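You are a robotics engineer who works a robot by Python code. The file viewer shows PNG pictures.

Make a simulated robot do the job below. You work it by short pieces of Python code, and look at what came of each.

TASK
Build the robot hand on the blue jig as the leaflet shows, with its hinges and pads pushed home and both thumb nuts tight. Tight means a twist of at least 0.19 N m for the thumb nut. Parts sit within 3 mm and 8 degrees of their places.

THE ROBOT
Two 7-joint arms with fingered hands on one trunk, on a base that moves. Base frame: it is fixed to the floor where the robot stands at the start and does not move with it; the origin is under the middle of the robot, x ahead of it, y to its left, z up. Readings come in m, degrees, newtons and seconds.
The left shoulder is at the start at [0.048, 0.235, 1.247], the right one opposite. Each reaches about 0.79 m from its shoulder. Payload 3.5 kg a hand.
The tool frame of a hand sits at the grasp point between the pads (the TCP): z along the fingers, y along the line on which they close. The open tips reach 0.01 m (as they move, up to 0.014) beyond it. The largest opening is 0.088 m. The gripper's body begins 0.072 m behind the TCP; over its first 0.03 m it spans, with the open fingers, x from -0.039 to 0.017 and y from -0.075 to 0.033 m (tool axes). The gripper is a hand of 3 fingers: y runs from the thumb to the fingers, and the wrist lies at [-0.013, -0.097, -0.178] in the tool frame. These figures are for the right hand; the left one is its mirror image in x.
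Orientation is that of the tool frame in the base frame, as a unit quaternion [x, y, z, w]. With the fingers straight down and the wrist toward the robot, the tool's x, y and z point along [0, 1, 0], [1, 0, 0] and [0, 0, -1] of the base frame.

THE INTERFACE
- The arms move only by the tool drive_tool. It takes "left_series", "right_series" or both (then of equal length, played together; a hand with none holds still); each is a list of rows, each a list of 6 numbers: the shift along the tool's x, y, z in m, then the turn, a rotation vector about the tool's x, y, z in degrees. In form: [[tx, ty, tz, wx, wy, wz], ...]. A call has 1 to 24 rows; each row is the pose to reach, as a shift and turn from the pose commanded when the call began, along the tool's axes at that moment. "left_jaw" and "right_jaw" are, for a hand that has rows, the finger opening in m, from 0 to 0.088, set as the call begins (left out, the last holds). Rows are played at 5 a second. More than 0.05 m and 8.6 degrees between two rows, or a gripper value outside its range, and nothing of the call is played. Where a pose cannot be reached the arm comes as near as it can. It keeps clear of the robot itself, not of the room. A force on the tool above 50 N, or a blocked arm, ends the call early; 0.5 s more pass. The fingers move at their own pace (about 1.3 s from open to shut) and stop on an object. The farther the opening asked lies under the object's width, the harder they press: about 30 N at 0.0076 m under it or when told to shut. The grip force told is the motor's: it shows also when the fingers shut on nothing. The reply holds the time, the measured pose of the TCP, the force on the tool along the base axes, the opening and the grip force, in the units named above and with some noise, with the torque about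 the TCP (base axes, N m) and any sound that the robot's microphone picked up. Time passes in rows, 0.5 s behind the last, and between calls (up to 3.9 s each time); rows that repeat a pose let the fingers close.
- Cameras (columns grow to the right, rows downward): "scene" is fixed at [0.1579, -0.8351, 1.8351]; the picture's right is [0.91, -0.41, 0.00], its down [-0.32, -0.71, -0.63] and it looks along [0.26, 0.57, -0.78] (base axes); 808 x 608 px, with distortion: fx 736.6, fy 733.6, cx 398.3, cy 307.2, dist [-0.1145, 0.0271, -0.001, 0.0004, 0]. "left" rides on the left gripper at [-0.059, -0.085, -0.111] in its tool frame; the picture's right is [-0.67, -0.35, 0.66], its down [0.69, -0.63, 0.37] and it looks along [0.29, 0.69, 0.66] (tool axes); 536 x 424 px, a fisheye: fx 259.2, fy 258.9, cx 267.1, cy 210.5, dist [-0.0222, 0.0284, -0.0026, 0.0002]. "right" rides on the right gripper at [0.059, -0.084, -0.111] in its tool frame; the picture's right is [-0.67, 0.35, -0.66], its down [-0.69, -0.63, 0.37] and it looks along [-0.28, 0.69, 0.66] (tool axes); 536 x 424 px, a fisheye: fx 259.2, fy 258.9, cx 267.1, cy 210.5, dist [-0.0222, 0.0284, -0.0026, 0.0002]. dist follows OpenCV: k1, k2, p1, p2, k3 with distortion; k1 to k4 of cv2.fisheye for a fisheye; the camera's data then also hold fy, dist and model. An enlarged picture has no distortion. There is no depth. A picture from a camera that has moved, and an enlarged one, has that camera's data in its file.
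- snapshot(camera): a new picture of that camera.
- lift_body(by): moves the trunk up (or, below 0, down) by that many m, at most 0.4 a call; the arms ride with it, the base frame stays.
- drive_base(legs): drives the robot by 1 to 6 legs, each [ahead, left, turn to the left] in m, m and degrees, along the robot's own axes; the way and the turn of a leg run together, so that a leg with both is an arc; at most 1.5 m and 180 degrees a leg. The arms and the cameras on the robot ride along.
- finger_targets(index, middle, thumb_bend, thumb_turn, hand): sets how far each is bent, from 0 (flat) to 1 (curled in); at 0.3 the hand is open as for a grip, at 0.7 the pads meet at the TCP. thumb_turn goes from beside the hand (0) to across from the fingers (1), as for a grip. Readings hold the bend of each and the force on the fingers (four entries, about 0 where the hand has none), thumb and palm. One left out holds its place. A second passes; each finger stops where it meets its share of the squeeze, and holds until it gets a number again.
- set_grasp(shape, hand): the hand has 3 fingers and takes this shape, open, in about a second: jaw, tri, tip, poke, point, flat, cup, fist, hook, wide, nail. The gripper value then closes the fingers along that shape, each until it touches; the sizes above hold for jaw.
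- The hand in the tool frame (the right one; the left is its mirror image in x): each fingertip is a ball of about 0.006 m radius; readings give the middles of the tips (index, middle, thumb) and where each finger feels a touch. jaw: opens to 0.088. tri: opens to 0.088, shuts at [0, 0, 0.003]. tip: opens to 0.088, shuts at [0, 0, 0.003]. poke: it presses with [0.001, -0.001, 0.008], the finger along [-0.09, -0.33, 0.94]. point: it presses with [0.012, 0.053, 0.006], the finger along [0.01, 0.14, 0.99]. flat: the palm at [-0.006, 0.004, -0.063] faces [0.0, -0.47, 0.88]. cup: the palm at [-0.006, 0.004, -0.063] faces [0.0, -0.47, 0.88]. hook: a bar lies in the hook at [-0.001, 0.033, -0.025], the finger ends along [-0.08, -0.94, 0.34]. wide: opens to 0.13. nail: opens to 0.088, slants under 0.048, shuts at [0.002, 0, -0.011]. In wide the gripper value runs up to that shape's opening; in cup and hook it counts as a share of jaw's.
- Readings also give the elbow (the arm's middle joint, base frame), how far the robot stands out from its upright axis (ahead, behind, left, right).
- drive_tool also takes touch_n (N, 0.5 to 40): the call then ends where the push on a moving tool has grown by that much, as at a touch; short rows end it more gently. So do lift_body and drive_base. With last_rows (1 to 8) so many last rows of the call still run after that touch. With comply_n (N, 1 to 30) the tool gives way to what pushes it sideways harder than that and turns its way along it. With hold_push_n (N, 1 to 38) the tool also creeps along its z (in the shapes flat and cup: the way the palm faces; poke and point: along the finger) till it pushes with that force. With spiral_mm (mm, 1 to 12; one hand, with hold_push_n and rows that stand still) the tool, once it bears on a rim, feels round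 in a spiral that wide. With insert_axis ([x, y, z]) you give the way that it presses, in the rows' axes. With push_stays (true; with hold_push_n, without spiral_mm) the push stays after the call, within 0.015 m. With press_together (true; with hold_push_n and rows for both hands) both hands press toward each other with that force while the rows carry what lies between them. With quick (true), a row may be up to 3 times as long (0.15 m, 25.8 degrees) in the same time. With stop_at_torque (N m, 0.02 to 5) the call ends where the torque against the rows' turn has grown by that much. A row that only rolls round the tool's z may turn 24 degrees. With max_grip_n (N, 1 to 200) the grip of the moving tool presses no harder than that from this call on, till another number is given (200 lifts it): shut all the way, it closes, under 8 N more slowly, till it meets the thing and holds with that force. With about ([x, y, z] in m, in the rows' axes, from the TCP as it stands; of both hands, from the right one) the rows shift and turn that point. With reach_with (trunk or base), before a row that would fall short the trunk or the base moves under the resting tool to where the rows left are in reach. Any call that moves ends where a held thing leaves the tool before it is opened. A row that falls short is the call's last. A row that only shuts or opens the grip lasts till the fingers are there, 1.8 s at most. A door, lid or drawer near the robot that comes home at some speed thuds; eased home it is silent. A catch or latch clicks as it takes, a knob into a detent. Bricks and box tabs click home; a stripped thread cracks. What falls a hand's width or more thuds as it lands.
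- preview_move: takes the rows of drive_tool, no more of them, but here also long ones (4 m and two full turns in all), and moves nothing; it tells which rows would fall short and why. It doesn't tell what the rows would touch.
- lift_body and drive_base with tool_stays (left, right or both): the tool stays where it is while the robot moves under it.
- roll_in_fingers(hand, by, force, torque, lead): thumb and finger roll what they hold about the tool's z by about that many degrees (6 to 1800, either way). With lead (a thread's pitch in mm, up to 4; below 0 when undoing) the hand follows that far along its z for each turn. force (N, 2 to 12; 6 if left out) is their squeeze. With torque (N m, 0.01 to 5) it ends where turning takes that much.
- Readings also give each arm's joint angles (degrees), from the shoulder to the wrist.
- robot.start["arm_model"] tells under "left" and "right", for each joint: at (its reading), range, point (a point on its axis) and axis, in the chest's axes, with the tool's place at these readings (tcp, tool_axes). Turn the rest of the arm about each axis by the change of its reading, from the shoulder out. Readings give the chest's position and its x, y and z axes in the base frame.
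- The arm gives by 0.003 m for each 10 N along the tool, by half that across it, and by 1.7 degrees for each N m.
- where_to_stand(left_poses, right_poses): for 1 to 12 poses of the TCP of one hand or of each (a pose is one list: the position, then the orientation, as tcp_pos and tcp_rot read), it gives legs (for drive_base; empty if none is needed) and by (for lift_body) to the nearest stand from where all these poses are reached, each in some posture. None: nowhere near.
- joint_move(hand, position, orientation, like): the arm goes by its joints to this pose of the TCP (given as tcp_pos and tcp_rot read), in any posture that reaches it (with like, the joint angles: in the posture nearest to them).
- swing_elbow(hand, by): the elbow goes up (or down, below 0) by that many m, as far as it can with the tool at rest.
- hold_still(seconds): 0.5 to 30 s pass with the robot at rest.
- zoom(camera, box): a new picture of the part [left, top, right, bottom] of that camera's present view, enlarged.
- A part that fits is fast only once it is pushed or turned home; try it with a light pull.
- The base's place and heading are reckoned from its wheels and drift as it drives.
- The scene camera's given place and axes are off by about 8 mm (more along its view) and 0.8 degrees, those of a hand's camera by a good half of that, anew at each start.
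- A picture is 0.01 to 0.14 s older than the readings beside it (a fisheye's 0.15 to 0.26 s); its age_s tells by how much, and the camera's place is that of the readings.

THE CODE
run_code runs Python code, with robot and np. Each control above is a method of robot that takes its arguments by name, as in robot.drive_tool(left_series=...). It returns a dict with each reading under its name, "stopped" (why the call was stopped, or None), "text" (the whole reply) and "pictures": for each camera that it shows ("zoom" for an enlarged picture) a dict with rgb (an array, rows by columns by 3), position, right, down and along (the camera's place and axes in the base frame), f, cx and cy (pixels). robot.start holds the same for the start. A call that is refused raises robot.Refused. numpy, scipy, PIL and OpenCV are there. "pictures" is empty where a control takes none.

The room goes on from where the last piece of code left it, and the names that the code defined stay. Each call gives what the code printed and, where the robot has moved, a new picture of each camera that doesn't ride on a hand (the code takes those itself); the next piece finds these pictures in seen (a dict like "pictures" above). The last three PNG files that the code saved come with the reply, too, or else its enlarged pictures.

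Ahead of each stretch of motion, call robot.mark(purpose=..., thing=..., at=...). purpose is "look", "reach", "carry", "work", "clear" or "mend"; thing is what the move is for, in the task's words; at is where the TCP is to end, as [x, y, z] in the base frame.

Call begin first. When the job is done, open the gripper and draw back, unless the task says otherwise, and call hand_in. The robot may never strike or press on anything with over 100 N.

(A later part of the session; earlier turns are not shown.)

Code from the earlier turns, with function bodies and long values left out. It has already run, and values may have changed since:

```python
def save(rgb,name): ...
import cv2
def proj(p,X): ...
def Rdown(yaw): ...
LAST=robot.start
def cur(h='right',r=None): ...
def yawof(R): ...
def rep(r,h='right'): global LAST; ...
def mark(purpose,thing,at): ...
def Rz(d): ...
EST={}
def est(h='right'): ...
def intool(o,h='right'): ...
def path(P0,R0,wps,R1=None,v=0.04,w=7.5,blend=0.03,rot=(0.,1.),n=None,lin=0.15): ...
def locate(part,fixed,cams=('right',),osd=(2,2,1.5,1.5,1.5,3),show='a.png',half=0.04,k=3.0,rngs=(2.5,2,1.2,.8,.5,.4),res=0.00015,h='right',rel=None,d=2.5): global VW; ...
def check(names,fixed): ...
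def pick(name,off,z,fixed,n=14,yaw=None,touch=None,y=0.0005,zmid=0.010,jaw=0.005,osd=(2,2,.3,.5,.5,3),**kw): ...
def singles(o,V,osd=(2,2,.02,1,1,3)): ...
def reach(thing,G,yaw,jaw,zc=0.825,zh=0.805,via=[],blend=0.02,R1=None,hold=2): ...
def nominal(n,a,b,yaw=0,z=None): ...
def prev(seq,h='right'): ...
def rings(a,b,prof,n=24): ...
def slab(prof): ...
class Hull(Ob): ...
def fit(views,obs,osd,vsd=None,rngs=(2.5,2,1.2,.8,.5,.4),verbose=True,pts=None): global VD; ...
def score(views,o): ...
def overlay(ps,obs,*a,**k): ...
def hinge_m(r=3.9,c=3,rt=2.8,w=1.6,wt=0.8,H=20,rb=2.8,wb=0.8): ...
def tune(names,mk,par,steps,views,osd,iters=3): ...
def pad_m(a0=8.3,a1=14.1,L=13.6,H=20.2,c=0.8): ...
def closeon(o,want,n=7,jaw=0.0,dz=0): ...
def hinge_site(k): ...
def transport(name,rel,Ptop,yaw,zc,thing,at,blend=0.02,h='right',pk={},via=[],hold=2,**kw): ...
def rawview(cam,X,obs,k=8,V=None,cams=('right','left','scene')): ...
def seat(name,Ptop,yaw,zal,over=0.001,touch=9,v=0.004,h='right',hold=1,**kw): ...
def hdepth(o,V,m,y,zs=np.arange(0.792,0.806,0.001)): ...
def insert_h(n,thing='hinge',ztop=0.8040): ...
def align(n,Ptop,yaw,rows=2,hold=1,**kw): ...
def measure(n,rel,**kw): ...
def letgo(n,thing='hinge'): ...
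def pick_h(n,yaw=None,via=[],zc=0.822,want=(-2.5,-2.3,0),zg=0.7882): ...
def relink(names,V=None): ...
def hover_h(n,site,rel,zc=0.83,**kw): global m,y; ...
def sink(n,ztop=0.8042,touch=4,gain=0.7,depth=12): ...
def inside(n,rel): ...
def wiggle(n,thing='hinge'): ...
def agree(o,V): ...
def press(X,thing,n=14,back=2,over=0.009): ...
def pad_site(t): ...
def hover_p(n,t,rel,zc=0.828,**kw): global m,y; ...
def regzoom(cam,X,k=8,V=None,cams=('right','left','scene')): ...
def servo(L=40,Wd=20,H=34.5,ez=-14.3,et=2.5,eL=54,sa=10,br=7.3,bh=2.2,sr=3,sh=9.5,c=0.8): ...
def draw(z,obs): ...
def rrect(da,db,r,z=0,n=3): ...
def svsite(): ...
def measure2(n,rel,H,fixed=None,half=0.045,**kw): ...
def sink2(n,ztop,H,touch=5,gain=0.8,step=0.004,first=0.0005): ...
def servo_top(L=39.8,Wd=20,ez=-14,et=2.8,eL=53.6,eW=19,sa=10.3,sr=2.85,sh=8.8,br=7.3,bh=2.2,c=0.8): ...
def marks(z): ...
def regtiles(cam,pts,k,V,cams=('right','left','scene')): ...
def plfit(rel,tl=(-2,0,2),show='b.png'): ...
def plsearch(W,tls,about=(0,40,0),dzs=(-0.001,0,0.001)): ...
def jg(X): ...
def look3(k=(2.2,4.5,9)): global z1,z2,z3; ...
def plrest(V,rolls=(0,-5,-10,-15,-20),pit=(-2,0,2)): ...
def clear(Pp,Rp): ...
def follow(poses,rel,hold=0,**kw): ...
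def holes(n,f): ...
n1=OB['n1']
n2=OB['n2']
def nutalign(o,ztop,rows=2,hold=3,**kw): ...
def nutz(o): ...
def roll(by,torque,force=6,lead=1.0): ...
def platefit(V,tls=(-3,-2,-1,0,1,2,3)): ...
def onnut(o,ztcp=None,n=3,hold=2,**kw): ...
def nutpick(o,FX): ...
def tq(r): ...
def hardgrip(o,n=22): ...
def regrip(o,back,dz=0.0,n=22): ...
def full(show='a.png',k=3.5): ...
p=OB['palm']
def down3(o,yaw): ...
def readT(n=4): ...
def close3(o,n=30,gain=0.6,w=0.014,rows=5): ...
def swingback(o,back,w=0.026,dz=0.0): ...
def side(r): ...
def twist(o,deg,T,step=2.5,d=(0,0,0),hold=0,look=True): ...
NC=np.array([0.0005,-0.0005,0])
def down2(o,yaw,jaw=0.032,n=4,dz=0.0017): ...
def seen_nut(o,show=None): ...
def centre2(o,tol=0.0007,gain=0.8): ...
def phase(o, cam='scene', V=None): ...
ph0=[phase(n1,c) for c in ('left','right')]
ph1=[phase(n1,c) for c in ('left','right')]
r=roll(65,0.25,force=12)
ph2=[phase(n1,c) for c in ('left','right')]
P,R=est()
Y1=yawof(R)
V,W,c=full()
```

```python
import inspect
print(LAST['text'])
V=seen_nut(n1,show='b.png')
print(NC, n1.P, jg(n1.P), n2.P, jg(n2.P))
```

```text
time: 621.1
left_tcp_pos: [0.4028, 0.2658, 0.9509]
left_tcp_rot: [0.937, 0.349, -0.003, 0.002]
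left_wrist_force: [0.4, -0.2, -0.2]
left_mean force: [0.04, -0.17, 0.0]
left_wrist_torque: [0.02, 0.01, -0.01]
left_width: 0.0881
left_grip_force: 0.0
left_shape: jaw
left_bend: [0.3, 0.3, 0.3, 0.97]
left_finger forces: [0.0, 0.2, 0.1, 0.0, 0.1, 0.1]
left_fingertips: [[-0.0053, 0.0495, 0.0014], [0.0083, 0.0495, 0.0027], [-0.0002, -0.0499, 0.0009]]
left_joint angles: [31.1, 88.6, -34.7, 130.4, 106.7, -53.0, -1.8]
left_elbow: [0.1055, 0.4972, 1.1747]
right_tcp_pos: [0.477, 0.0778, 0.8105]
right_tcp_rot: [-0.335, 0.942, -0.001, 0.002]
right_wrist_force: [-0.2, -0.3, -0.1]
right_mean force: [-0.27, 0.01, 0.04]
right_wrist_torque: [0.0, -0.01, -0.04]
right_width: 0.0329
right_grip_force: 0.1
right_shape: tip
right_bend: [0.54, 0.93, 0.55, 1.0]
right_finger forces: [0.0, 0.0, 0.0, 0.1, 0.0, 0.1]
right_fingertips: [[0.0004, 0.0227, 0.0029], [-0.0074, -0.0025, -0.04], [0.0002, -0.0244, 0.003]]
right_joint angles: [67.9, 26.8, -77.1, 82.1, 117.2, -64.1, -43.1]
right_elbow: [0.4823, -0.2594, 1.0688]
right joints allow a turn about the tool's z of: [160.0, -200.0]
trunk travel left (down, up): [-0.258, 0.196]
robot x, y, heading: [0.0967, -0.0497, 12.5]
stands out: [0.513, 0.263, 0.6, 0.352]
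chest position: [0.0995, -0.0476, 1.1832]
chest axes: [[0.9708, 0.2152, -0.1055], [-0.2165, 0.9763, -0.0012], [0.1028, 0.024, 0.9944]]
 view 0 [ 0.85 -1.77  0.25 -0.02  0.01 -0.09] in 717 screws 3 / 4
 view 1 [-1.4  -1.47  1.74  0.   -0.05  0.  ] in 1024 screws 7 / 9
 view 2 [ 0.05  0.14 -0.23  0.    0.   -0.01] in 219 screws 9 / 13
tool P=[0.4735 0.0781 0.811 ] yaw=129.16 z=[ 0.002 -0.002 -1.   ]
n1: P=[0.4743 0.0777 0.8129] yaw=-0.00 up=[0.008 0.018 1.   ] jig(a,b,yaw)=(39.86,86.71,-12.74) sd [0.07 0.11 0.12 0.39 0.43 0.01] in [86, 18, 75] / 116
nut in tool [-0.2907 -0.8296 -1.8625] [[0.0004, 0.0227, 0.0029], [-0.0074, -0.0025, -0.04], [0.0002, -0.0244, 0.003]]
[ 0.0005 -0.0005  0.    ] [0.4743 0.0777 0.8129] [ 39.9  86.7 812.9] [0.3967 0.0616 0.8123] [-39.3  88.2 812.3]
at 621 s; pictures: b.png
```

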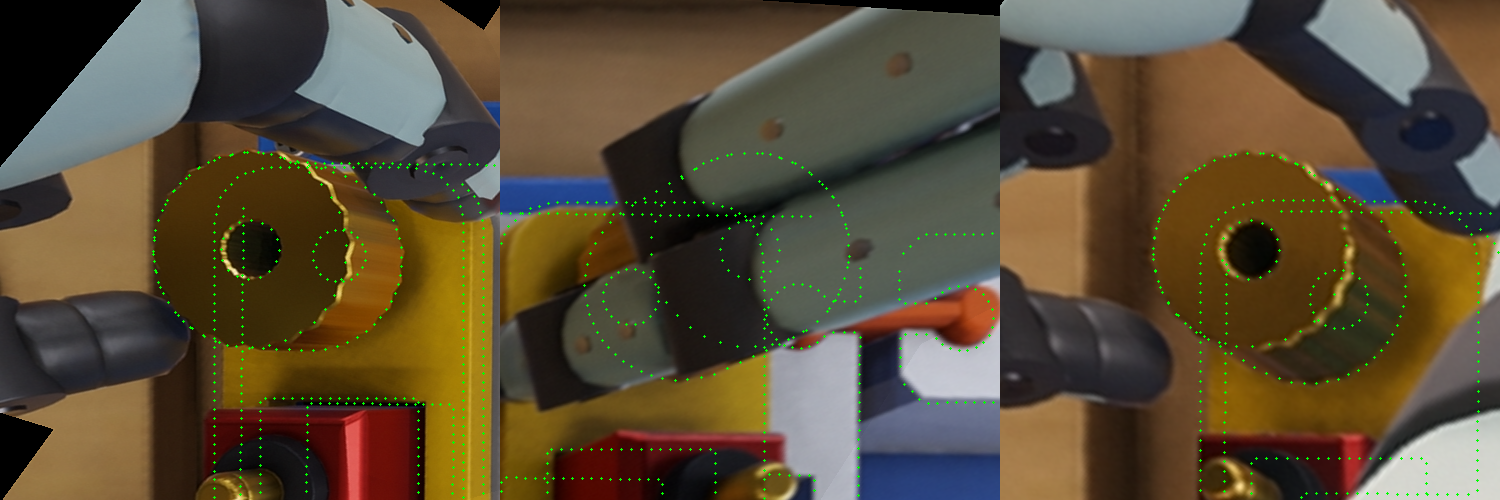

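```python
mark('work','far thumb nut',[0.4743,0.0777,0.811])
d=(intool(n1)[0]-NC); d[2]=0; row=[float(v) for v in d]+[0,0,0]; print(row)
r=rep(robot.drive_tool(right_series=[row]*5,right_jaw=0.012,max_grip_n=24)); EST['right']=None
print(r['right_fingertips'],r['right_finger forces'],r['right_touch'],r['right_mean force']); side(r)
V=seen_nut(n1,show='b.png')
```

```text
[-0.0007906772462334263, -0.00032964925140543044, 0.0, 0, 0, 0]
t=622.8 P=[0.4747 0.0784 0.8104] yaw=129.24 z=[ 0.005 -0.002 -1.   ] F=[-0.3, -0.1, -0.4] T=[0.0, 0.01, 0.03] w=0.02 g=23.7 q=[67.9, 26.6, -77.0, 81.8, 117.3, -64.1, -43.3] stop=None
  > right joints allow a turn about the tool's z of: [160.0, -200.0]
[[0.0018, 0.014, 0.002], [-0.0067, -0.003, -0.0468], [0.0003, -0.014, 0.002]] [20.2, 0.0, 0.0, 0.1, 19.8, 0.0] [[0.0001, 0.0107, 0.0016], None, [0.0, -0.0109, 0.0013]] [-0.35, -0.09, -0.37]
  side force in tool [0.3 0.1 0.4] Tz 0.03
 view 0 [ 0.24 -2.5  -0.77  0.09 -0.01 -0.09] in 716 screws 3 / 3
 view 1 [-1.22 -1.53  1.94  0.01 -0.01  0.01] in 1031 screws 7 / 9
 view 2 [ 0.06  0.1  -0.15  0.    0.   -0.01] in 219 screws 10 / 13
tool P=[0.4741 0.0783 0.8108] yaw=129.16 z=[ 0.003 -0.002 -1.   ]
n1: P=[0.4745 0.0774 0.8132] yaw=-0.01 up=[0.009 0.019 1.   ] jig(a,b,yaw)=(40.00,86.44,-12.74) sd [0.08 0.11 0.11 0.41 0.44 0.01] in [65, 26, 60] / 116
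nut in tool [ 0.2858 -0.9478 -2.3215] [[0.0018, 0.014, 0.002], [-0.0067, -0.003, -0.0468], [0.0003, -0.014, 0.002]]
at 623 s; pictures: scene, b.png
```

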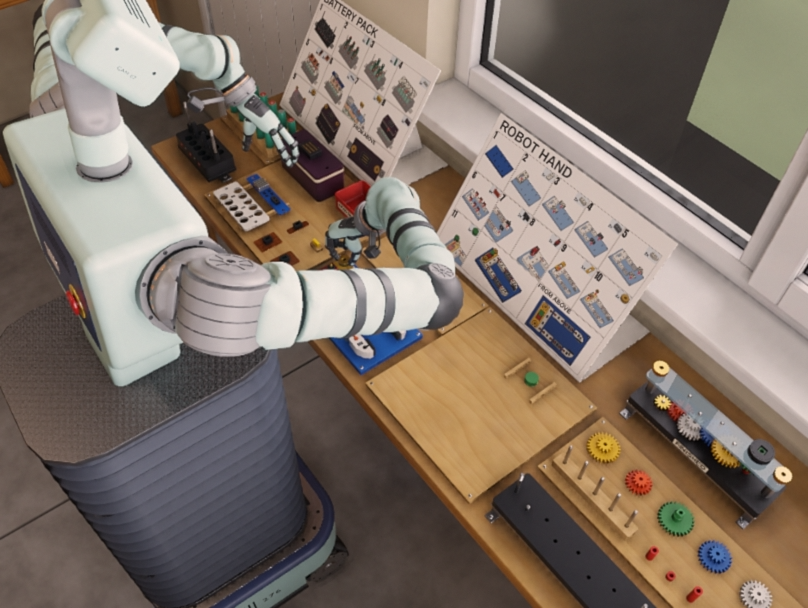

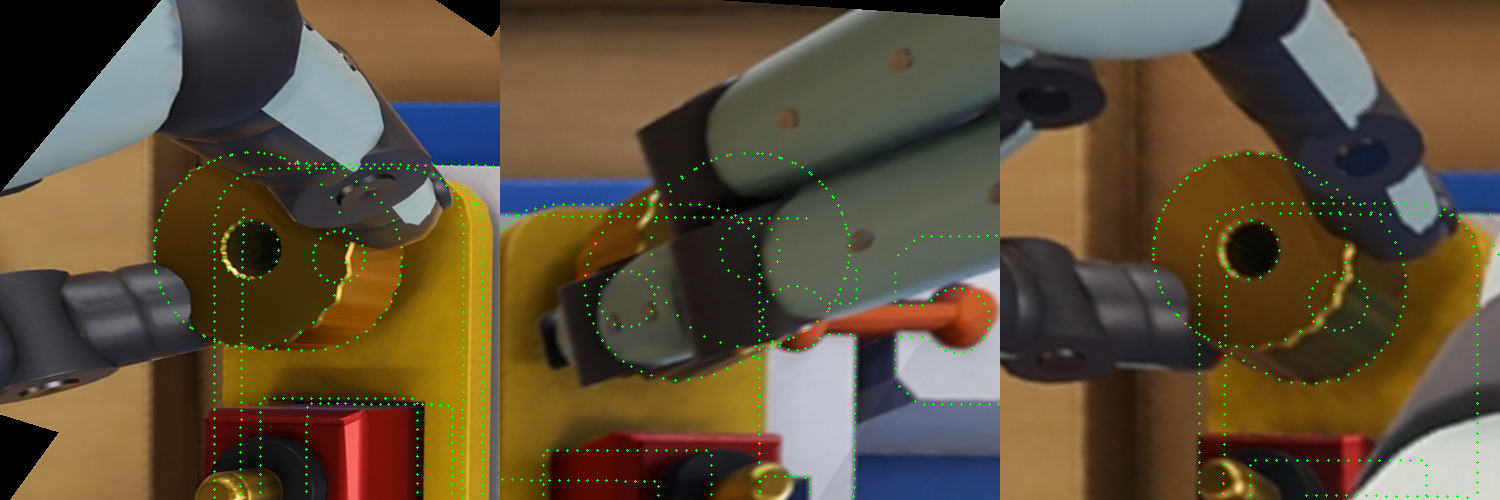

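```python
def tw(deg,T,d=(0,0,0),step=2.5,hold=2,c=(0.0,0.0)):
    rows=[[float(v)*min(1,a/(2*step)) for v in d]+[0,0,float(a)] for a in np.arange(step,deg+0.01,step)]; rows+=[rows[-1]]*hold
    r=robot.drive_tool(right_series=rows,stop_at_torque=T,about=[float(c[0]),float(c[1]),0.0]); EST['right']=None
    global LAST; LAST=r; P,R=cur()
    F=R.T@np.array(r.get('right_mean force') or r['right_wrist_force'])
    print(f"t={r['time']:.1f} yaw={yawof(R):.1f} P={P} stop={r['stopped']} Tz={r['right_wrist_torque'][2]} F={F.round(1)} w={r['right_width']} ff={r['right_finger forces']} snd={r.get('sound')}")
    print('   tips',r['right_fingertips'][0],r['right_fingertips'][2],'touch',r['right_touch'])
    return r,F
r,F=tw(15,0.28)
```

```text
t=624.9 yaw=114.5 P=[0.4746 0.078  0.8117] stop=None Tz=0.21 F=[ 2.4 -0.4  0.2] w=0.0192 ff=[23.3, 0.0, 0.0, 0.0, 23.2, 0.1] snd=None
   tips [0.0018, 0.014, 0.002] [-0.0031, -0.0145, 0.0024] touch [[0.0006, 0.0106, 0.0013], None, [-0.0022, -0.0117, 0.0015]]
at 625 s; pictures: scene
```

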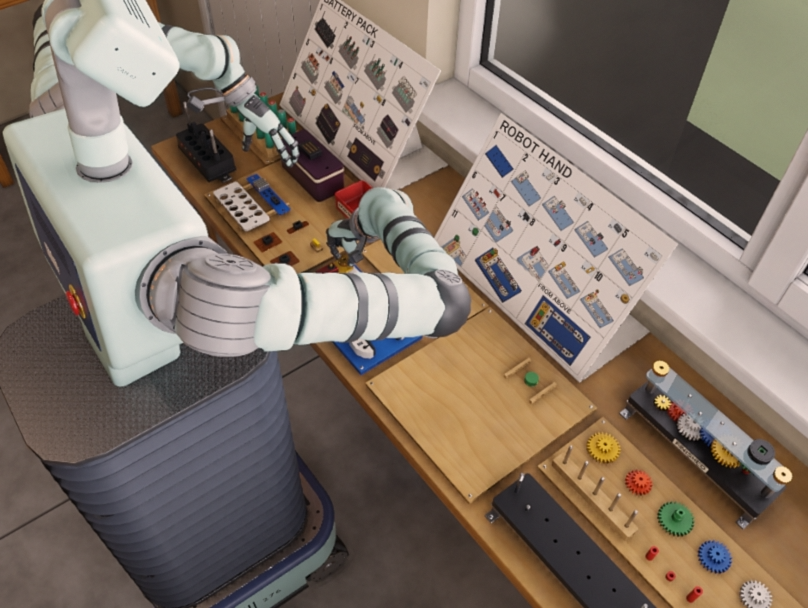

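```python
def piece(F,deg=10,T=0.12,g=0.00022):
    d=np.clip(np.array([F[0],F[1],0])*g,-0.001,0.001); d[np.abs(d)<0.00025]=0
    t=LAST['right_touch']; c=(np.array(t[0])+np.array(t[2]))/2 if (t[0] and t[2]) else np.zeros(3)
    return tw(deg,T,d=d,c=c[:2])
r,F=piece(F)
if abs(F[0])<3.5 and r['stopped'] is None and r['right_width']>0.018: r,F=piece(F)
```

```text
t=626.2 yaw=104.8 P=[0.4753 0.0788 0.8103] stop=None Tz=0.22 F=[-0.2 -0.5 -0.3] w=0.0189 ff=[23.5, 0.0, 0.0, 0.1, 24.6, 0.0] snd=None
   tips [0.0018, 0.014, 0.002] [-0.0012, -0.0151, 0.0018] touch [[0.0002, 0.0118, 0.0026], None, [-0.0003, -0.0122, 0.0017]]
t=627.5 yaw=94.7 P=[0.4765 0.0767 0.8101] stop=None Tz=0.22 F=[-0.4 -0.3 -0.1] w=0.019 ff=[23.2, 0.0, 0.0, 0.0, 24.3, 0.0] snd=None
   tips [0.0021, 0.0143, 0.0022] [0.0, -0.0149, 0.0017] touch [[0.0014, 0.0116, 0.0028], None, [0.0005, -0.0118, 0.0014]]
at 628 s; pictures: scene
```

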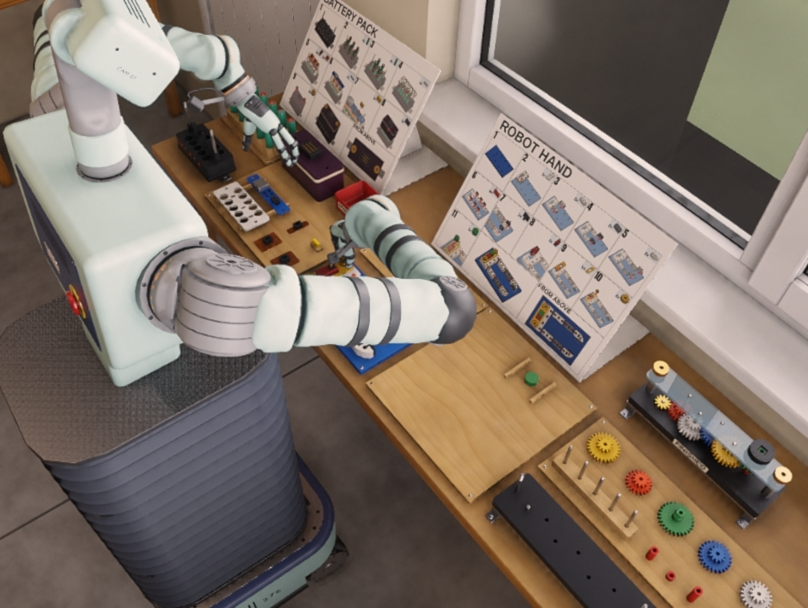

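```python
for i in range(3):
    if abs(F[0])<3.5 and abs(F[1])<3.5 and r['stopped'] is None and r['right_width']>0.018 and r['right_wrist_torque'][2]<0.265: r,F=piece(F)
print(r['text'])
```

```text
t=628.9 yaw=84.4 P=[0.4761 0.0768 0.8098] stop=None Tz=0.29 F=[-2.2 -1.8 -1.2] w=0.0189 ff=[22.7, 0.0, 0.0, 0.1, 25.7, 0.0] snd=None
   tips [0.0021, 0.0143, 0.0022] [0.0, -0.0149, 0.0017] touch [[0.0013, 0.0115, 0.0029], None, [0.0012, -0.0122, 0.0013]]
time: 628.9
left_tcp_pos: [0.4032, 0.2647, 0.9507]
left_tcp_rot: [0.937, 0.349, -0.002, 0.001]
left_wrist_force: [-1.1, 0.7, -0.2]
left_mean force: [0.27, 0.03, -0.08]
left_wrist_torque: [0.03, -0.01, -0.03]
left_width: 0.0881
left_grip_force: 0.2
left_shape: jaw
left_bend: [0.3, 0.3, 0.3, 0.97]
left_finger forces: [0.1, 0.2, 0.0, 0.1, 0.0, 0.0]
left_fingertips: [[-0.0053, 0.0495, 0.0014], [0.0083, 0.0495, 0.0027], [-0.0002, -0.0499, 0.0009]]
left_joint angles: [31.1, 88.6, -34.6, 130.4, 106.8, -53.0, -1.9]
left_elbow: [0.1055, 0.4972, 1.1747]
right_tcp_pos: [0.4782, 0.0761, 0.8098]
right_tcp_rot: [0.05, 0.999, 0.0, 0.003]
right_wrist_force: [2.1, -2.4, 0.9]
right_mean force: [2.03, -2.03, 1.19]
right_wrist_torque: [0.02, -0.04, 0.29]
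right_width: 0.0189
right_grip_force: 23.9
right_shape: tip
right_bend: [0.63, 1.0, 0.6, 1.0]
right_finger forces: [22.7, 0.0, 0.0, 0.1, 25.7, 0.0]
right_fingertips: [[0.0021, 0.0143, 0.0022], [-0.0069, -0.0023, -0.049], [0.0, -0.0149, 0.0017]]
right_touch: [[0.0013, 0.0115, 0.0029], -, [0.0012, -0.0122, 0.0013]]
right_joint angles: [64.2, 33.1, -79.9, 101.0, 65.9, -50.0, 28.7]
right_elbow: [0.4754, -0.3013, 1.0561]
right joints allow a turn about the tool's z of: [110.0, -240.0]
trunk travel left (down, up): [-0.258, 0.196]
robot x, y, heading: [0.0967, -0.0497, 12.5]
stands out: [0.435, 0.263, 0.599, 0.385]
chest position: [0.0987, -0.0487, 1.1827]
chest axes: [[0.9708, 0.2152, -0.1058], [-0.2165, 0.9763, -0.0006], [0.1031, 0.0235, 0.9944]]
at 629 s; pictures: scene
```

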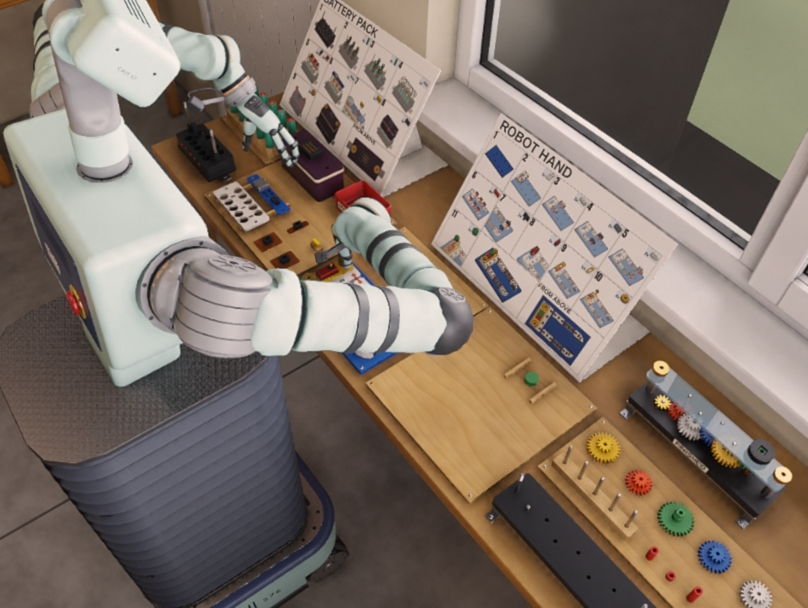

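```python
r,T=readT(4); rep(r); print(T,np.mean(T), r['right_finger forces'])
V=seen_nut(n1,show='b.png')
```

```text
t=631.0 P=[0.4768 0.0768 0.8099] yaw=84.36 z=[ 0.006 -0.    -1.   ] F=[3.5, -1.5, 1.8] T=[0.02, 0.03, 0.3] w=0.0191 g=24.4 q=[64.2, 33.1, -79.9, 101.0, 65.9, -50.0, 28.7] stop=None
[0.24, 0.26, 0.31, 0.3] 0.2775 [21.6, 0.1, 0.0, 0.0, 24.2, 0.1]
 view 0 [-0.78 -0.34  0.09 -0.19  0.06  0.01] in 581 screws 2 / 3
 view 1 [-0.24 -0.6   0.04 -0.04 -0.03 -0.01] in 1001 screws 9 / 10
 view 2 [-0.04 -0.01 -0.    0.    0.   -0.01] in 151 screws 9 / 13
tool P=[0.4755 0.0793 0.8108] yaw=84.38 z=[ 0.004 -0.003 -1.   ]
n1: P=[0.4745 0.0782 0.8125] yaw=-0.00 up=[0.01  0.018 1.   ] jig(a,b,yaw)=(40.25,87.21,-12.74) sd [0.09 0.09 0.1  0.42 0.42 0.01] in [55, 48, 40] / 116
nut in tool [ 0.9019 -1.1497 -1.6725] [[0.0021, 0.0143, 0.0022], [-0.0069, -0.0023, -0.049], [0.0026, -0.0155, 0.002]]
at 631 s; pictures: scene, b.png
```

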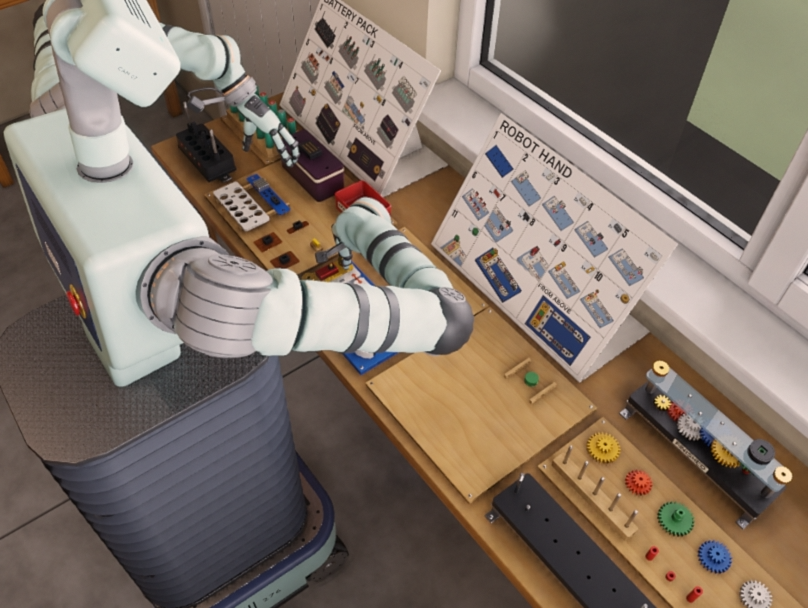

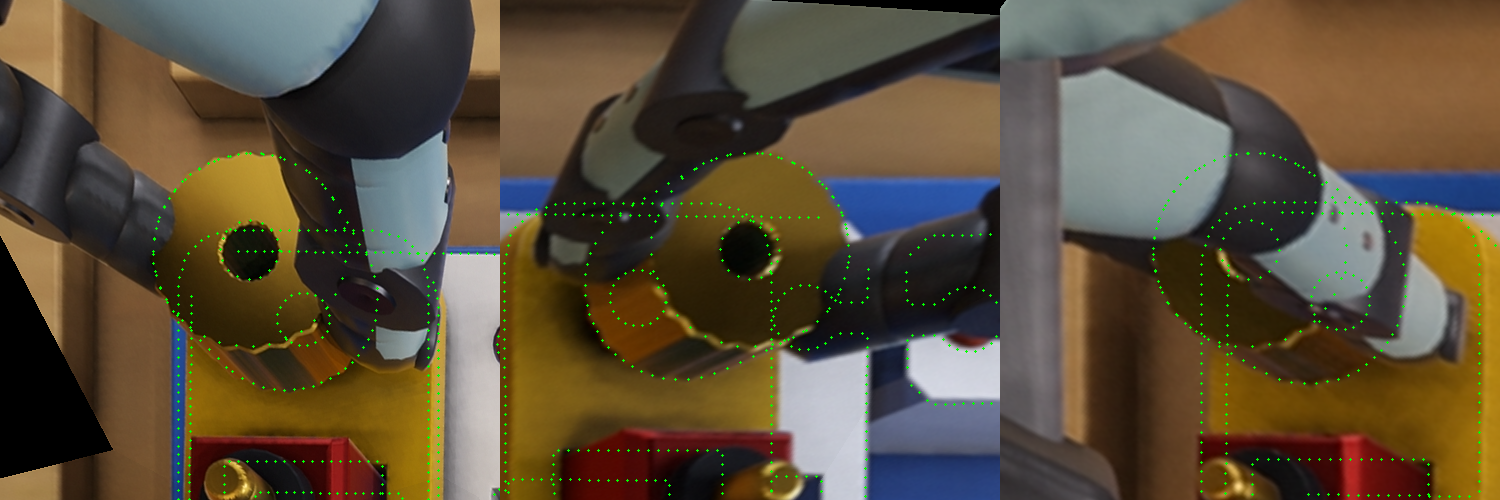

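```python
mark('clear','far thumb nut',[0.4755,0.0793,0.836])
P,R=est('right')
```

```text
at 631 s; pictures: none, as the robot has not moved
```

```python
P0,R0=est('right'); Y2=129.0; R1=Rdown(Y2)
G=n2.P-R1@NC; G[2]=n2.P[2]+0.012
rows=[[0.]*6]*3+path(P0,R0,[[P0[0],P0[1],0.842],[G[0],G[1],0.842],G],R1,v=0.02,blend=0.012,rot=(0.25,0.9),n=16); rows+=[rows[-1]]*3
for rw in rows: print((P0+R0@np.array(rw[:3])).round(4),np.round(rw[5],1))
t=robot.preview_move(right_series=rows)['text']; print(t)
if 'every row is in reach' in t:
    mark('reach','near thumb nut',G)
    r=rep(robot.drive_tool(right_series=rows,right_jaw=0.033)); EST['right']=None
    V=seen_nut(n2,show='b.png')
```

```text
[0.4755 0.0793 0.8108] 0.0
[0.4755 0.0793 0.8108] 0.0
[0.4755 0.0793 0.8108] 0.0
[0.4755 0.0793 0.8131] 0.0
[0.4755 0.0793 0.8175] 0.0
[0.4755 0.0793 0.8237] 0.0
[0.4755 0.0793 0.8313] 0.0
[0.4723 0.0786 0.8393] -4.3
[0.4633 0.0767 0.842 ] -8.6
[0.4532 0.0745 0.842 ] -12.9
[0.4427 0.0722 0.842 ] -17.2
[0.4323 0.07   0.842 ] -21.4
[0.4222 0.0678 0.842 ] -25.7
[0.4126 0.0658 0.842 ] -30.0
[0.404  0.0639 0.8414] -34.3
[0.3983 0.0627 0.8369] -38.6
[0.3969 0.0624 0.8309] -42.9
[0.3968 0.0623 0.8266] -44.6
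[0.3968 0.0623 0.8243] -44.6
[0.3968 0.0623 0.8243] -44.6
[0.3968 0.0623 0.8243] -44.6
[0.3968 0.0623 0.8243] -44.6
every row is in reach
right fingertips at the last pose, as now bent (base frame): [[0.388, 0.071, 0.821], [0.405, 0.064, 0.873], [0.406, 0.048, 0.822]]
t=636.9 P=[0.3949 0.0631 0.824 ] yaw=128.37 z=[-0.004  0.001 -1.   ] F=[-0.2, -0.6, -0.4] T=[0.03, -0.01, -0.01] w=0.0331 g=0.1 q=[69.4, 32.0, -83.9, 102.5, 103.9, -53.9, -26.4] stop=None
  > right joints allow a turn about the tool's z of: [140.0, -220.0]
 view 0 [ 0.74 -1.53 -1.22 -0.1   0.11  0.02] in 580 screws 3 / 3
 view 1 [-0.18 -0.61 -0.17 -0.05 -0.06 -0.02] in 566 screws 10 / 11
 view 2 [ 0.08  0.07 -0.08 -0.    0.    0.  ] in 195 screws 8 / 14
tool P=[0.3958 0.0629 0.8249] yaw=128.35 z=[-0.004 -0.001 -1.   ]
n2: P=[0.3961 0.061  0.8123] yaw=-0.00 up=[ 0.001 -0.004  1.   ] jig(a,b,yaw)=(-40.03,87.66,-12.74) sd [0.08 0.09 0.12 0.43 0.46 0.01] in [78, 29, 7] / 116
nut in tool [ 0.8711 -1.7544 12.5259] [[0.0005, 0.0225, 0.0039], [-0.0066, -0.0026, -0.0396], [-0.0006, -0.0239, 0.0024]]
at 637 s; pictures: scene, b.png
```

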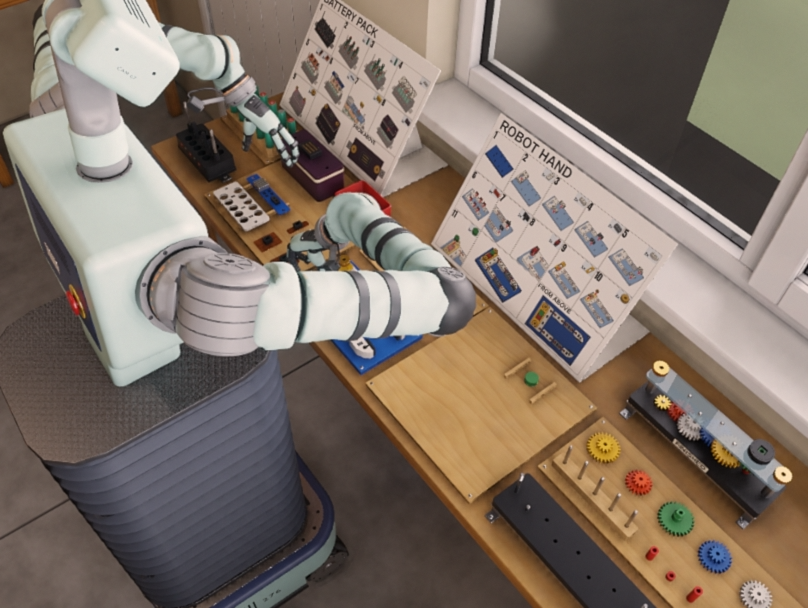

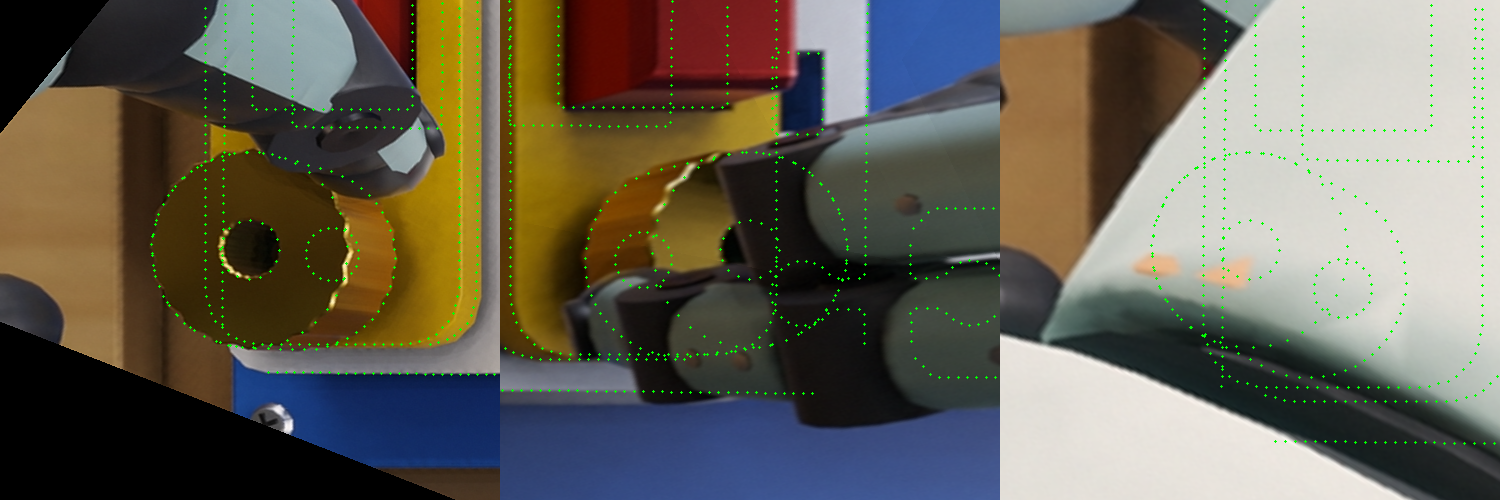

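```python
V=down2(n2,128.5,jaw=0.033,n=4)
```

```text
t=638.4 P=[0.3969 0.0606 0.8096] yaw=128.88 z=[ 0.003 -0.003 -1.   ] F=[0.0, -1.1, -0.6] T=[-0.03, -0.03, 0.0] w=0.0331 g=0.1 q=[68.1, 31.2, -84.5, 100.8, 103.1, -53.7, -28.1] stop=None
  > right joints allow a turn about the tool's z of: [140.0, -220.0]
 view 0 [-0.45 -0.86  1.31 -0.03 -0.01 -0.12] in 504 screws 3 / 3
 view 1 [-0.14 -0.64 -0.3  -0.06 -0.05 -0.01] in 554 screws 10 / 11
 view 2 [ 0.02  0.08 -0.12  0.    0.   -0.  ] in 196 screws 10 / 14
tool P=[0.3963 0.0613 0.8107] yaw=128.86 z=[ 0.003 -0.005 -1.   ]
n2: P=[0.3963 0.061  0.8123] yaw=-0.00 up=[-0.    -0.005  1.   ] jig(a,b,yaw)=(-39.90,87.61,-12.74) sd [0.08 0.11 0.12 0.42 0.45 0.01] in [83, 19, 11] / 116
nut in tool [ 0.2726 -0.2254 -1.6332] [[0.0005, 0.0225, 0.0039], [-0.0066, -0.0026, -0.0396], [-0.0006, -0.0239, 0.0024]]
at 638 s; pictures: scene, 9668_zoom.png, 9669_zoom.png, 9670_zoom.png
```

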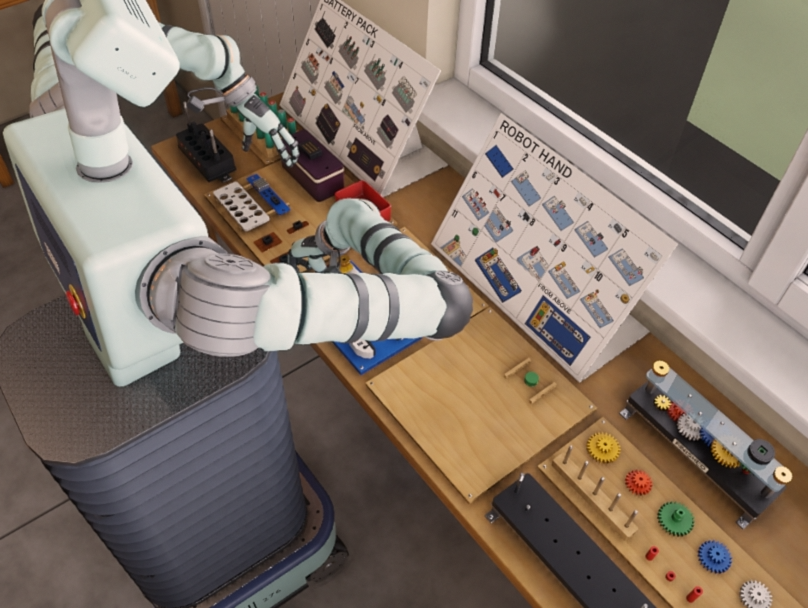

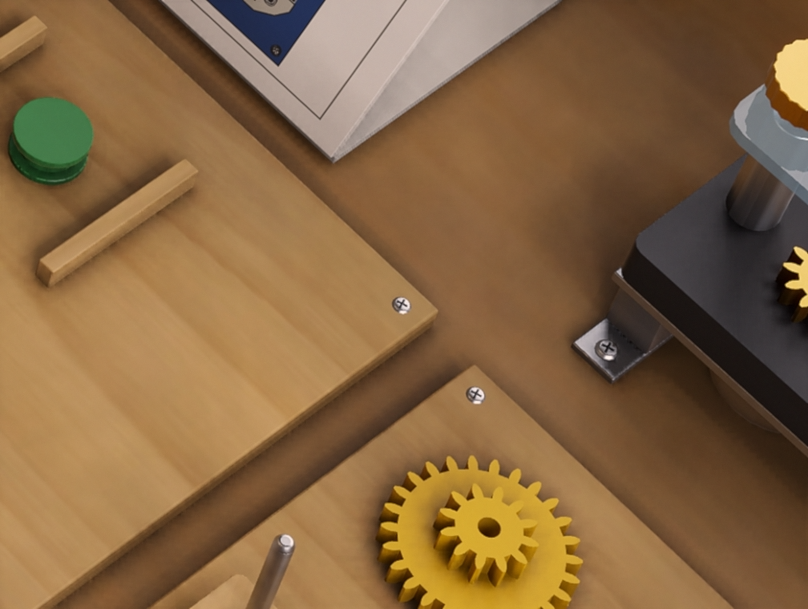

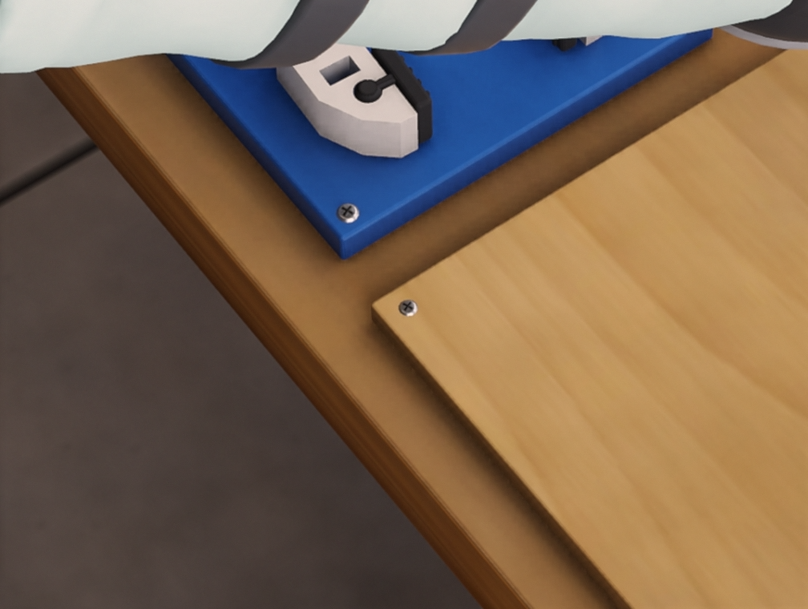

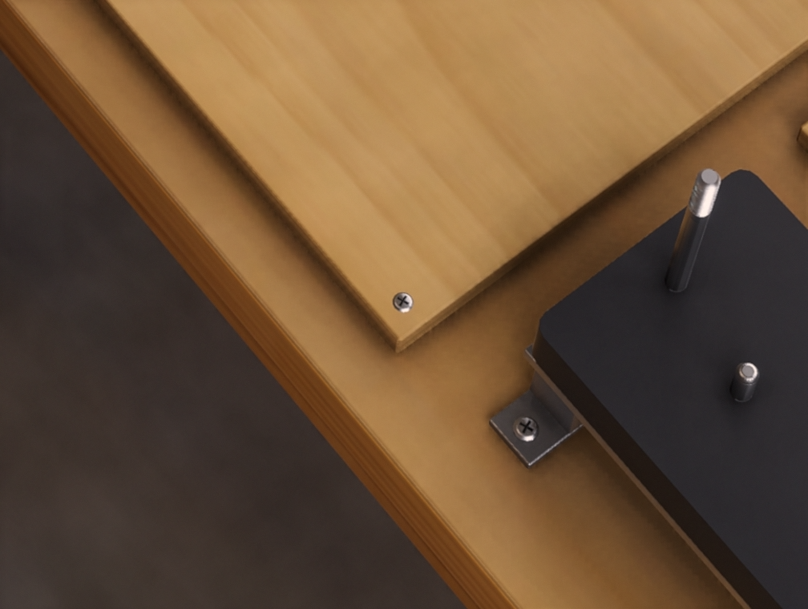

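```python
mark('work','near thumb nut',[0.3963,0.061,0.8107])
r=rep(robot.drive_tool(right_series=[[0.]*6]*4,right_jaw=0.012,max_grip_n=24)); EST['right']=None
print(r['right_fingertips'],r['right_finger forces'],r['right_touch'],r['right_mean force']); side(r)
V=seen_nut(n2,show='b.png')
```

```text
t=640.3 P=[0.3967 0.0608 0.8094] yaw=128.99 z=[ 0.003 -0.003 -1.   ] F=[-0.5, 1.4, 0.0] T=[-0.03, 0.01, 0.09] w=0.0157 g=16.4 q=[68.1, 31.2, -84.4, 100.7, 103.2, -53.7, -28.3] stop=None
  > right joints allow a turn about the tool's z of: [140.0, -220.0]
[[-0.0003, 0.0139, 0.0031], [-0.0068, -0.0026, -0.0495], [-0.0014, -0.0147, 0.0021]] [17.6, 0.0, 0.1, 0.0, 16.5, 0.0] [[-0.0007, 0.0121, 0.003], None, [-0.0006, -0.0113, 0.0019]] [-0.55, 0.58, -0.08]
  side force in tool [-0.5  1.4 -0. ] Tz 0.09
 view 0 [-0.72 -0.45  1.13 -0.08 -0.07 -0.13] in 533 screws 2 / 3
 view 1 [ 1.02  0.41 -0.39 -0.08 -0.11 -0.06] in 592 screws 10 / 11
 view 2 [ 0.04  0.03 -0.09  0.    0.   -0.01] in 158 screws 10 / 15
tool P=[0.3961 0.0619 0.8102] yaw=128.95 z=[ 0.003 -0.005 -1.   ]
n2: P=[0.3965 0.061  0.8127] yaw=-0.00 up=[-0.001 -0.007  1.   ] jig(a,b,yaw)=(-39.64,87.60,-12.74) sd [0.1  0.11 0.13 0.44 0.47 0.01] in [59, 21, 14] / 116
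nut in tool [ 0.1859 -0.972  -2.4678] [[-0.0003, 0.0139, 0.0031], [-0.0068, -0.0026, -0.0495], [-0.0014, -0.0147, 0.0021]]
at 640 s; pictures: scene, b.png
```

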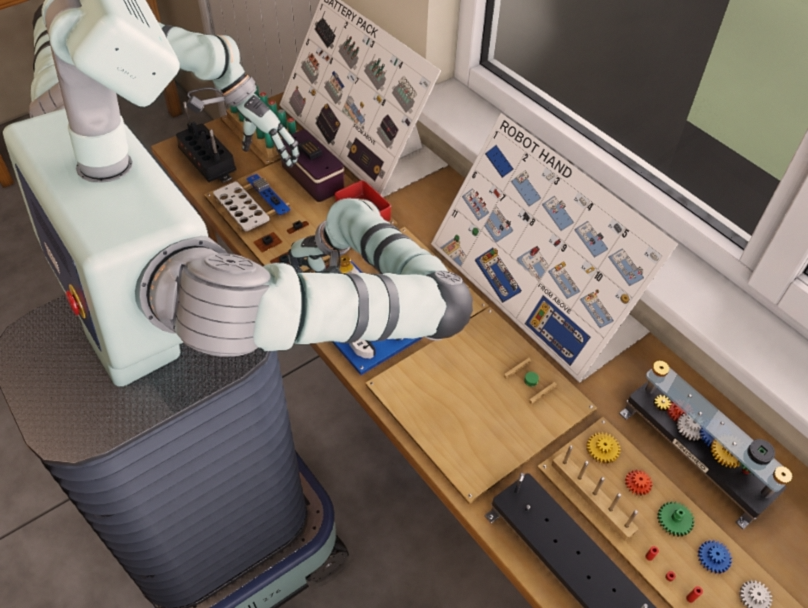

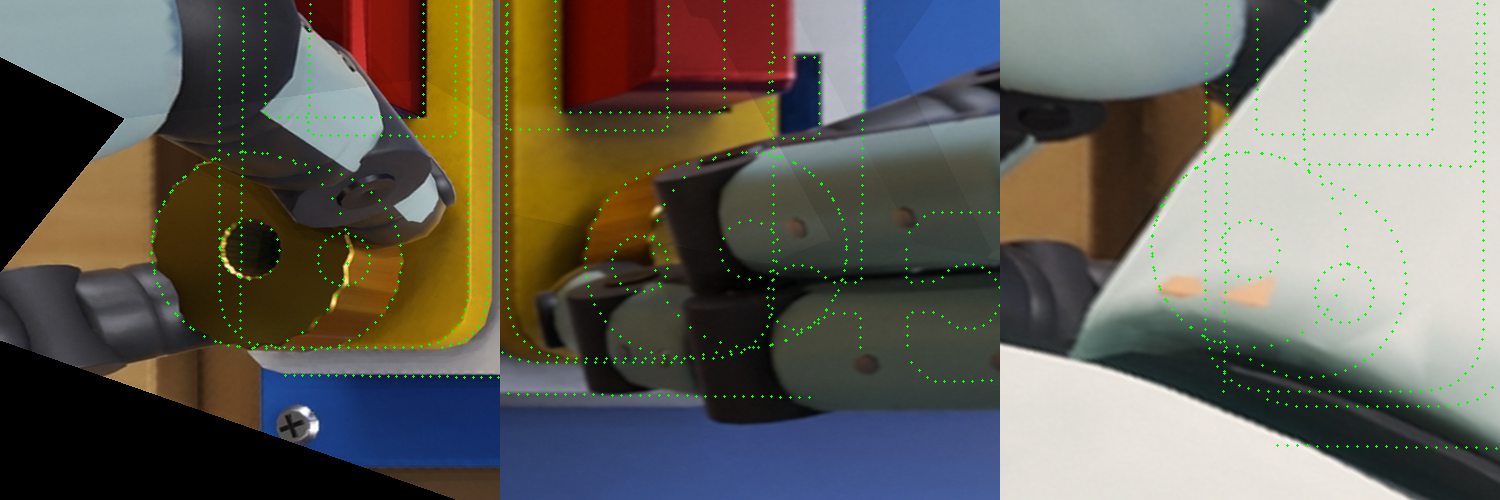

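```python
rows=[[0.]*6]*2+[[0,0,0,0,0,float(a)] for a in np.arange(2.5,12.6,2.5)]; rows+=[rows[-1]]*2
r=rep(robot.drive_tool(right_series=rows,right_jaw=0.008,max_grip_n=24,stop_at_torque=0.26,about=[-0.0006,0.0,0.0])); EST['right']=None
P,R=cur(); F=R.T@np.array(r['right_mean force']); print(F,r['right_fingertips'],r['right_finger forces'],r['right_touch'])
```

```text
t=642.3 P=[0.395  0.0616 0.8089] yaw=116.69 z=[-0.     0.002 -1.   ] F=[-0.7, 2.3, -0.9] T=[0.06, 0.02, 0.16] w=0.0151 g=24.2 q=[66.7, 33.4, -85.2, 105.7, 88.7, -48.2, -9.9] stop=None
  > right joints allow a turn about the tool's z of: [120.0, -230.0]
[-0.9753  2.2296 -0.0752] [[0.0007, 0.0141, 0.0028], [-0.0068, -0.0026, -0.0495], [-0.0045, -0.0137, 0.0015]] [24.4, 0.1, 0.0, 0.1, 23.1, 0.1] [[0.0, 0.0116, 0.0029], None, [-0.003, -0.0106, 0.0016]]
at 642 s; pictures: scene
```

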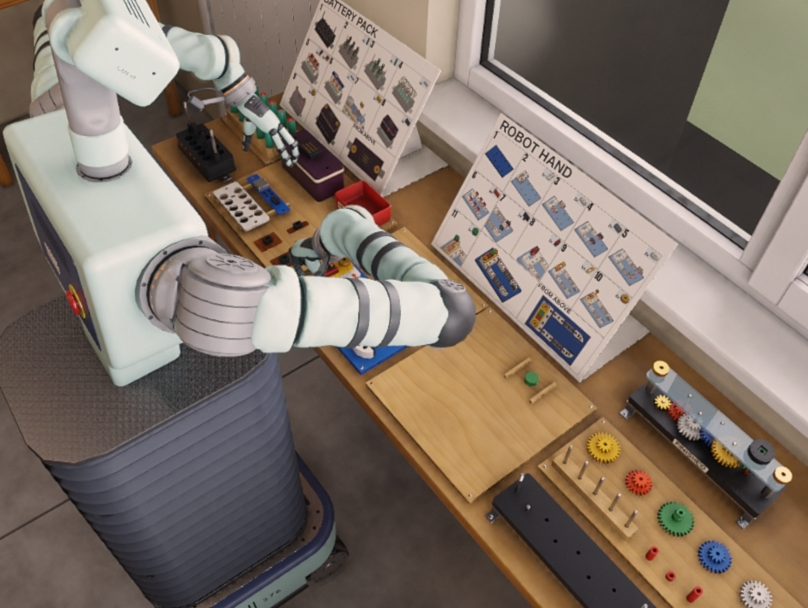

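```python
for i in range(3):
    if abs(F[0])<3.5 and abs(F[1])<3.8 and r['stopped'] is None and r['right_width']>0.0135 and r['right_wrist_torque'][2]<0.265 and r['right_fingertips'][2][0]>-0.0062: r,F=piece(F,T=0.14)
```

```text
t=644.2 yaw=107.6 P=[0.3941 0.0614 0.81  ] stop=stopped in row 5 (right hand): the torque grew by the amount asked; the commanded pose is now the measured one Tz=0.12 F=[5.4 0.8 0.5] w=0.0153 ff=[20.5, 0.0, 0.0, 0.0, 17.5, 0.0] snd=None
   tips [0.0007, 0.0127, 0.0025] [0.0046, -0.0143, 0.0013] touch [[0.0009, 0.0105, 0.0024], None, [0.0047, -0.0106, 0.0024]]
at 644 s; pictures: scene
```

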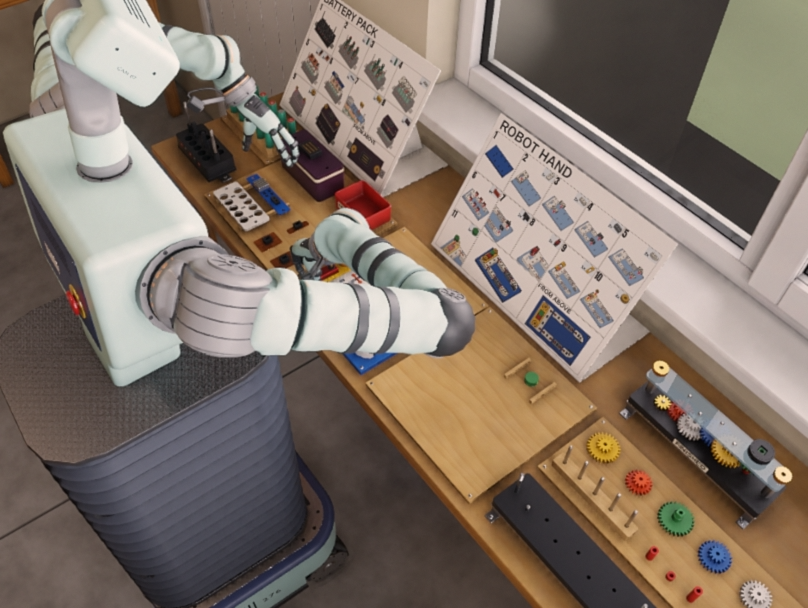

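```python
print(r['text'])
V=seen_nut(n2,show='b.png')
```

```text
time: 644.2
left_tcp_pos: [0.4032, 0.2666, 0.9511]
left_tcp_rot: [0.937, 0.348, -0.003, 0.002]
left_wrist_force: [0.5, -0.7, 0.0]
left_wrist_torque: [0.04, 0.0, 0.03]
left_width: 0.0881
left_grip_force: 0.1
left_shape: jaw
left_bend: [0.3, 0.3, 0.3, 0.97]
left_finger forces: [0.1, 0.0, 0.0, 0.0, 0.1, 0.1]
left_fingertips: [[-0.0053, 0.0495, 0.0014], [0.0083, 0.0495, 0.0027], [-0.0002, -0.0499, 0.0009]]
left_joint angles: [31.1, 88.6, -34.6, 130.4, 106.8, -53.0, -1.9]
left_elbow: [0.1055, 0.4972, 1.1747]
right_tcp_pos: [0.3962, 0.0608, 0.81]
right_tcp_rot: [-0.152, 0.988, 0.0, -0.002]
right_wrist_force: [-5.4, -0.9, -0.5]
right_wrist_torque: [0.05, -0.02, 0.12]
right_width: 0.0153
right_grip_force: 24.0
right_shape: tip
right_bend: [0.64, 1.0, 0.62, 0.98]
right_finger forces: [20.5, 0.0, 0.0, 0.0, 17.5, 0.0]
right_fingertips: [[0.0007, 0.0127, 0.0025], [-0.0068, -0.0026, -0.0495], [0.0046, -0.0143, 0.0013]]
right_touch: [[0.0009, 0.0105, 0.0024], -, [0.0047, -0.0106, 0.0024]]
right_joint angles: [64.5, 34.1, -84.3, 109.1, 76.7, -48.5, 6.8]
right_elbow: [0.4753, -0.302, 1.058]
right joints allow a turn about the tool's z of: [110.0, -240.0]
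trunk travel left (down, up): [-0.258, 0.196]
robot x, y, heading: [0.0968, -0.0497, 12.5]
stands out: [0.413, 0.263, 0.6, 0.391]
chest position: [0.0985, -0.0487, 1.1821]
chest axes: [[0.9708, 0.2152, -0.1058], [-0.2165, 0.9763, -0.0011], [0.103, 0.024, 0.9944]]
stopped in row 5 (right hand): the torque grew by the amount asked; the commanded pose is now the measured one
 view 0 [ 2.47 -1.31  0.99 -0.21 -0.15 -0.12] in 471 screws 3 / 4
 view 1 [ 0.86  0.42 -0.25 -0.06 -0.12 -0.06] in 737 screws 10 / 11
 view 2 [-0.02  0.03 -0.01  0.    0.   -0.  ] in 147 screws 10 / 12
tool P=[0.3959 0.0631 0.81  ] yaw=107.45 z=[-0.002 -0.001 -1.   ]
n2: P=[0.3963 0.0618 0.8126] yaw=-0.00 up=[-0.    -0.006  1.   ] jig(a,b,yaw)=(-39.65,88.41,-12.74) sd [0.09 0.12 0.14 0.44 0.46 0.01] in [63, 26, 15] / 116
nut in tool [-0.0284 -1.4161 -2.5704] [[0.0007, 0.0127, 0.0025], [-0.0068, -0.0026, -0.0495], [0.0046, -0.0143, 0.0013]]
at 644 s; pictures: b.png
```

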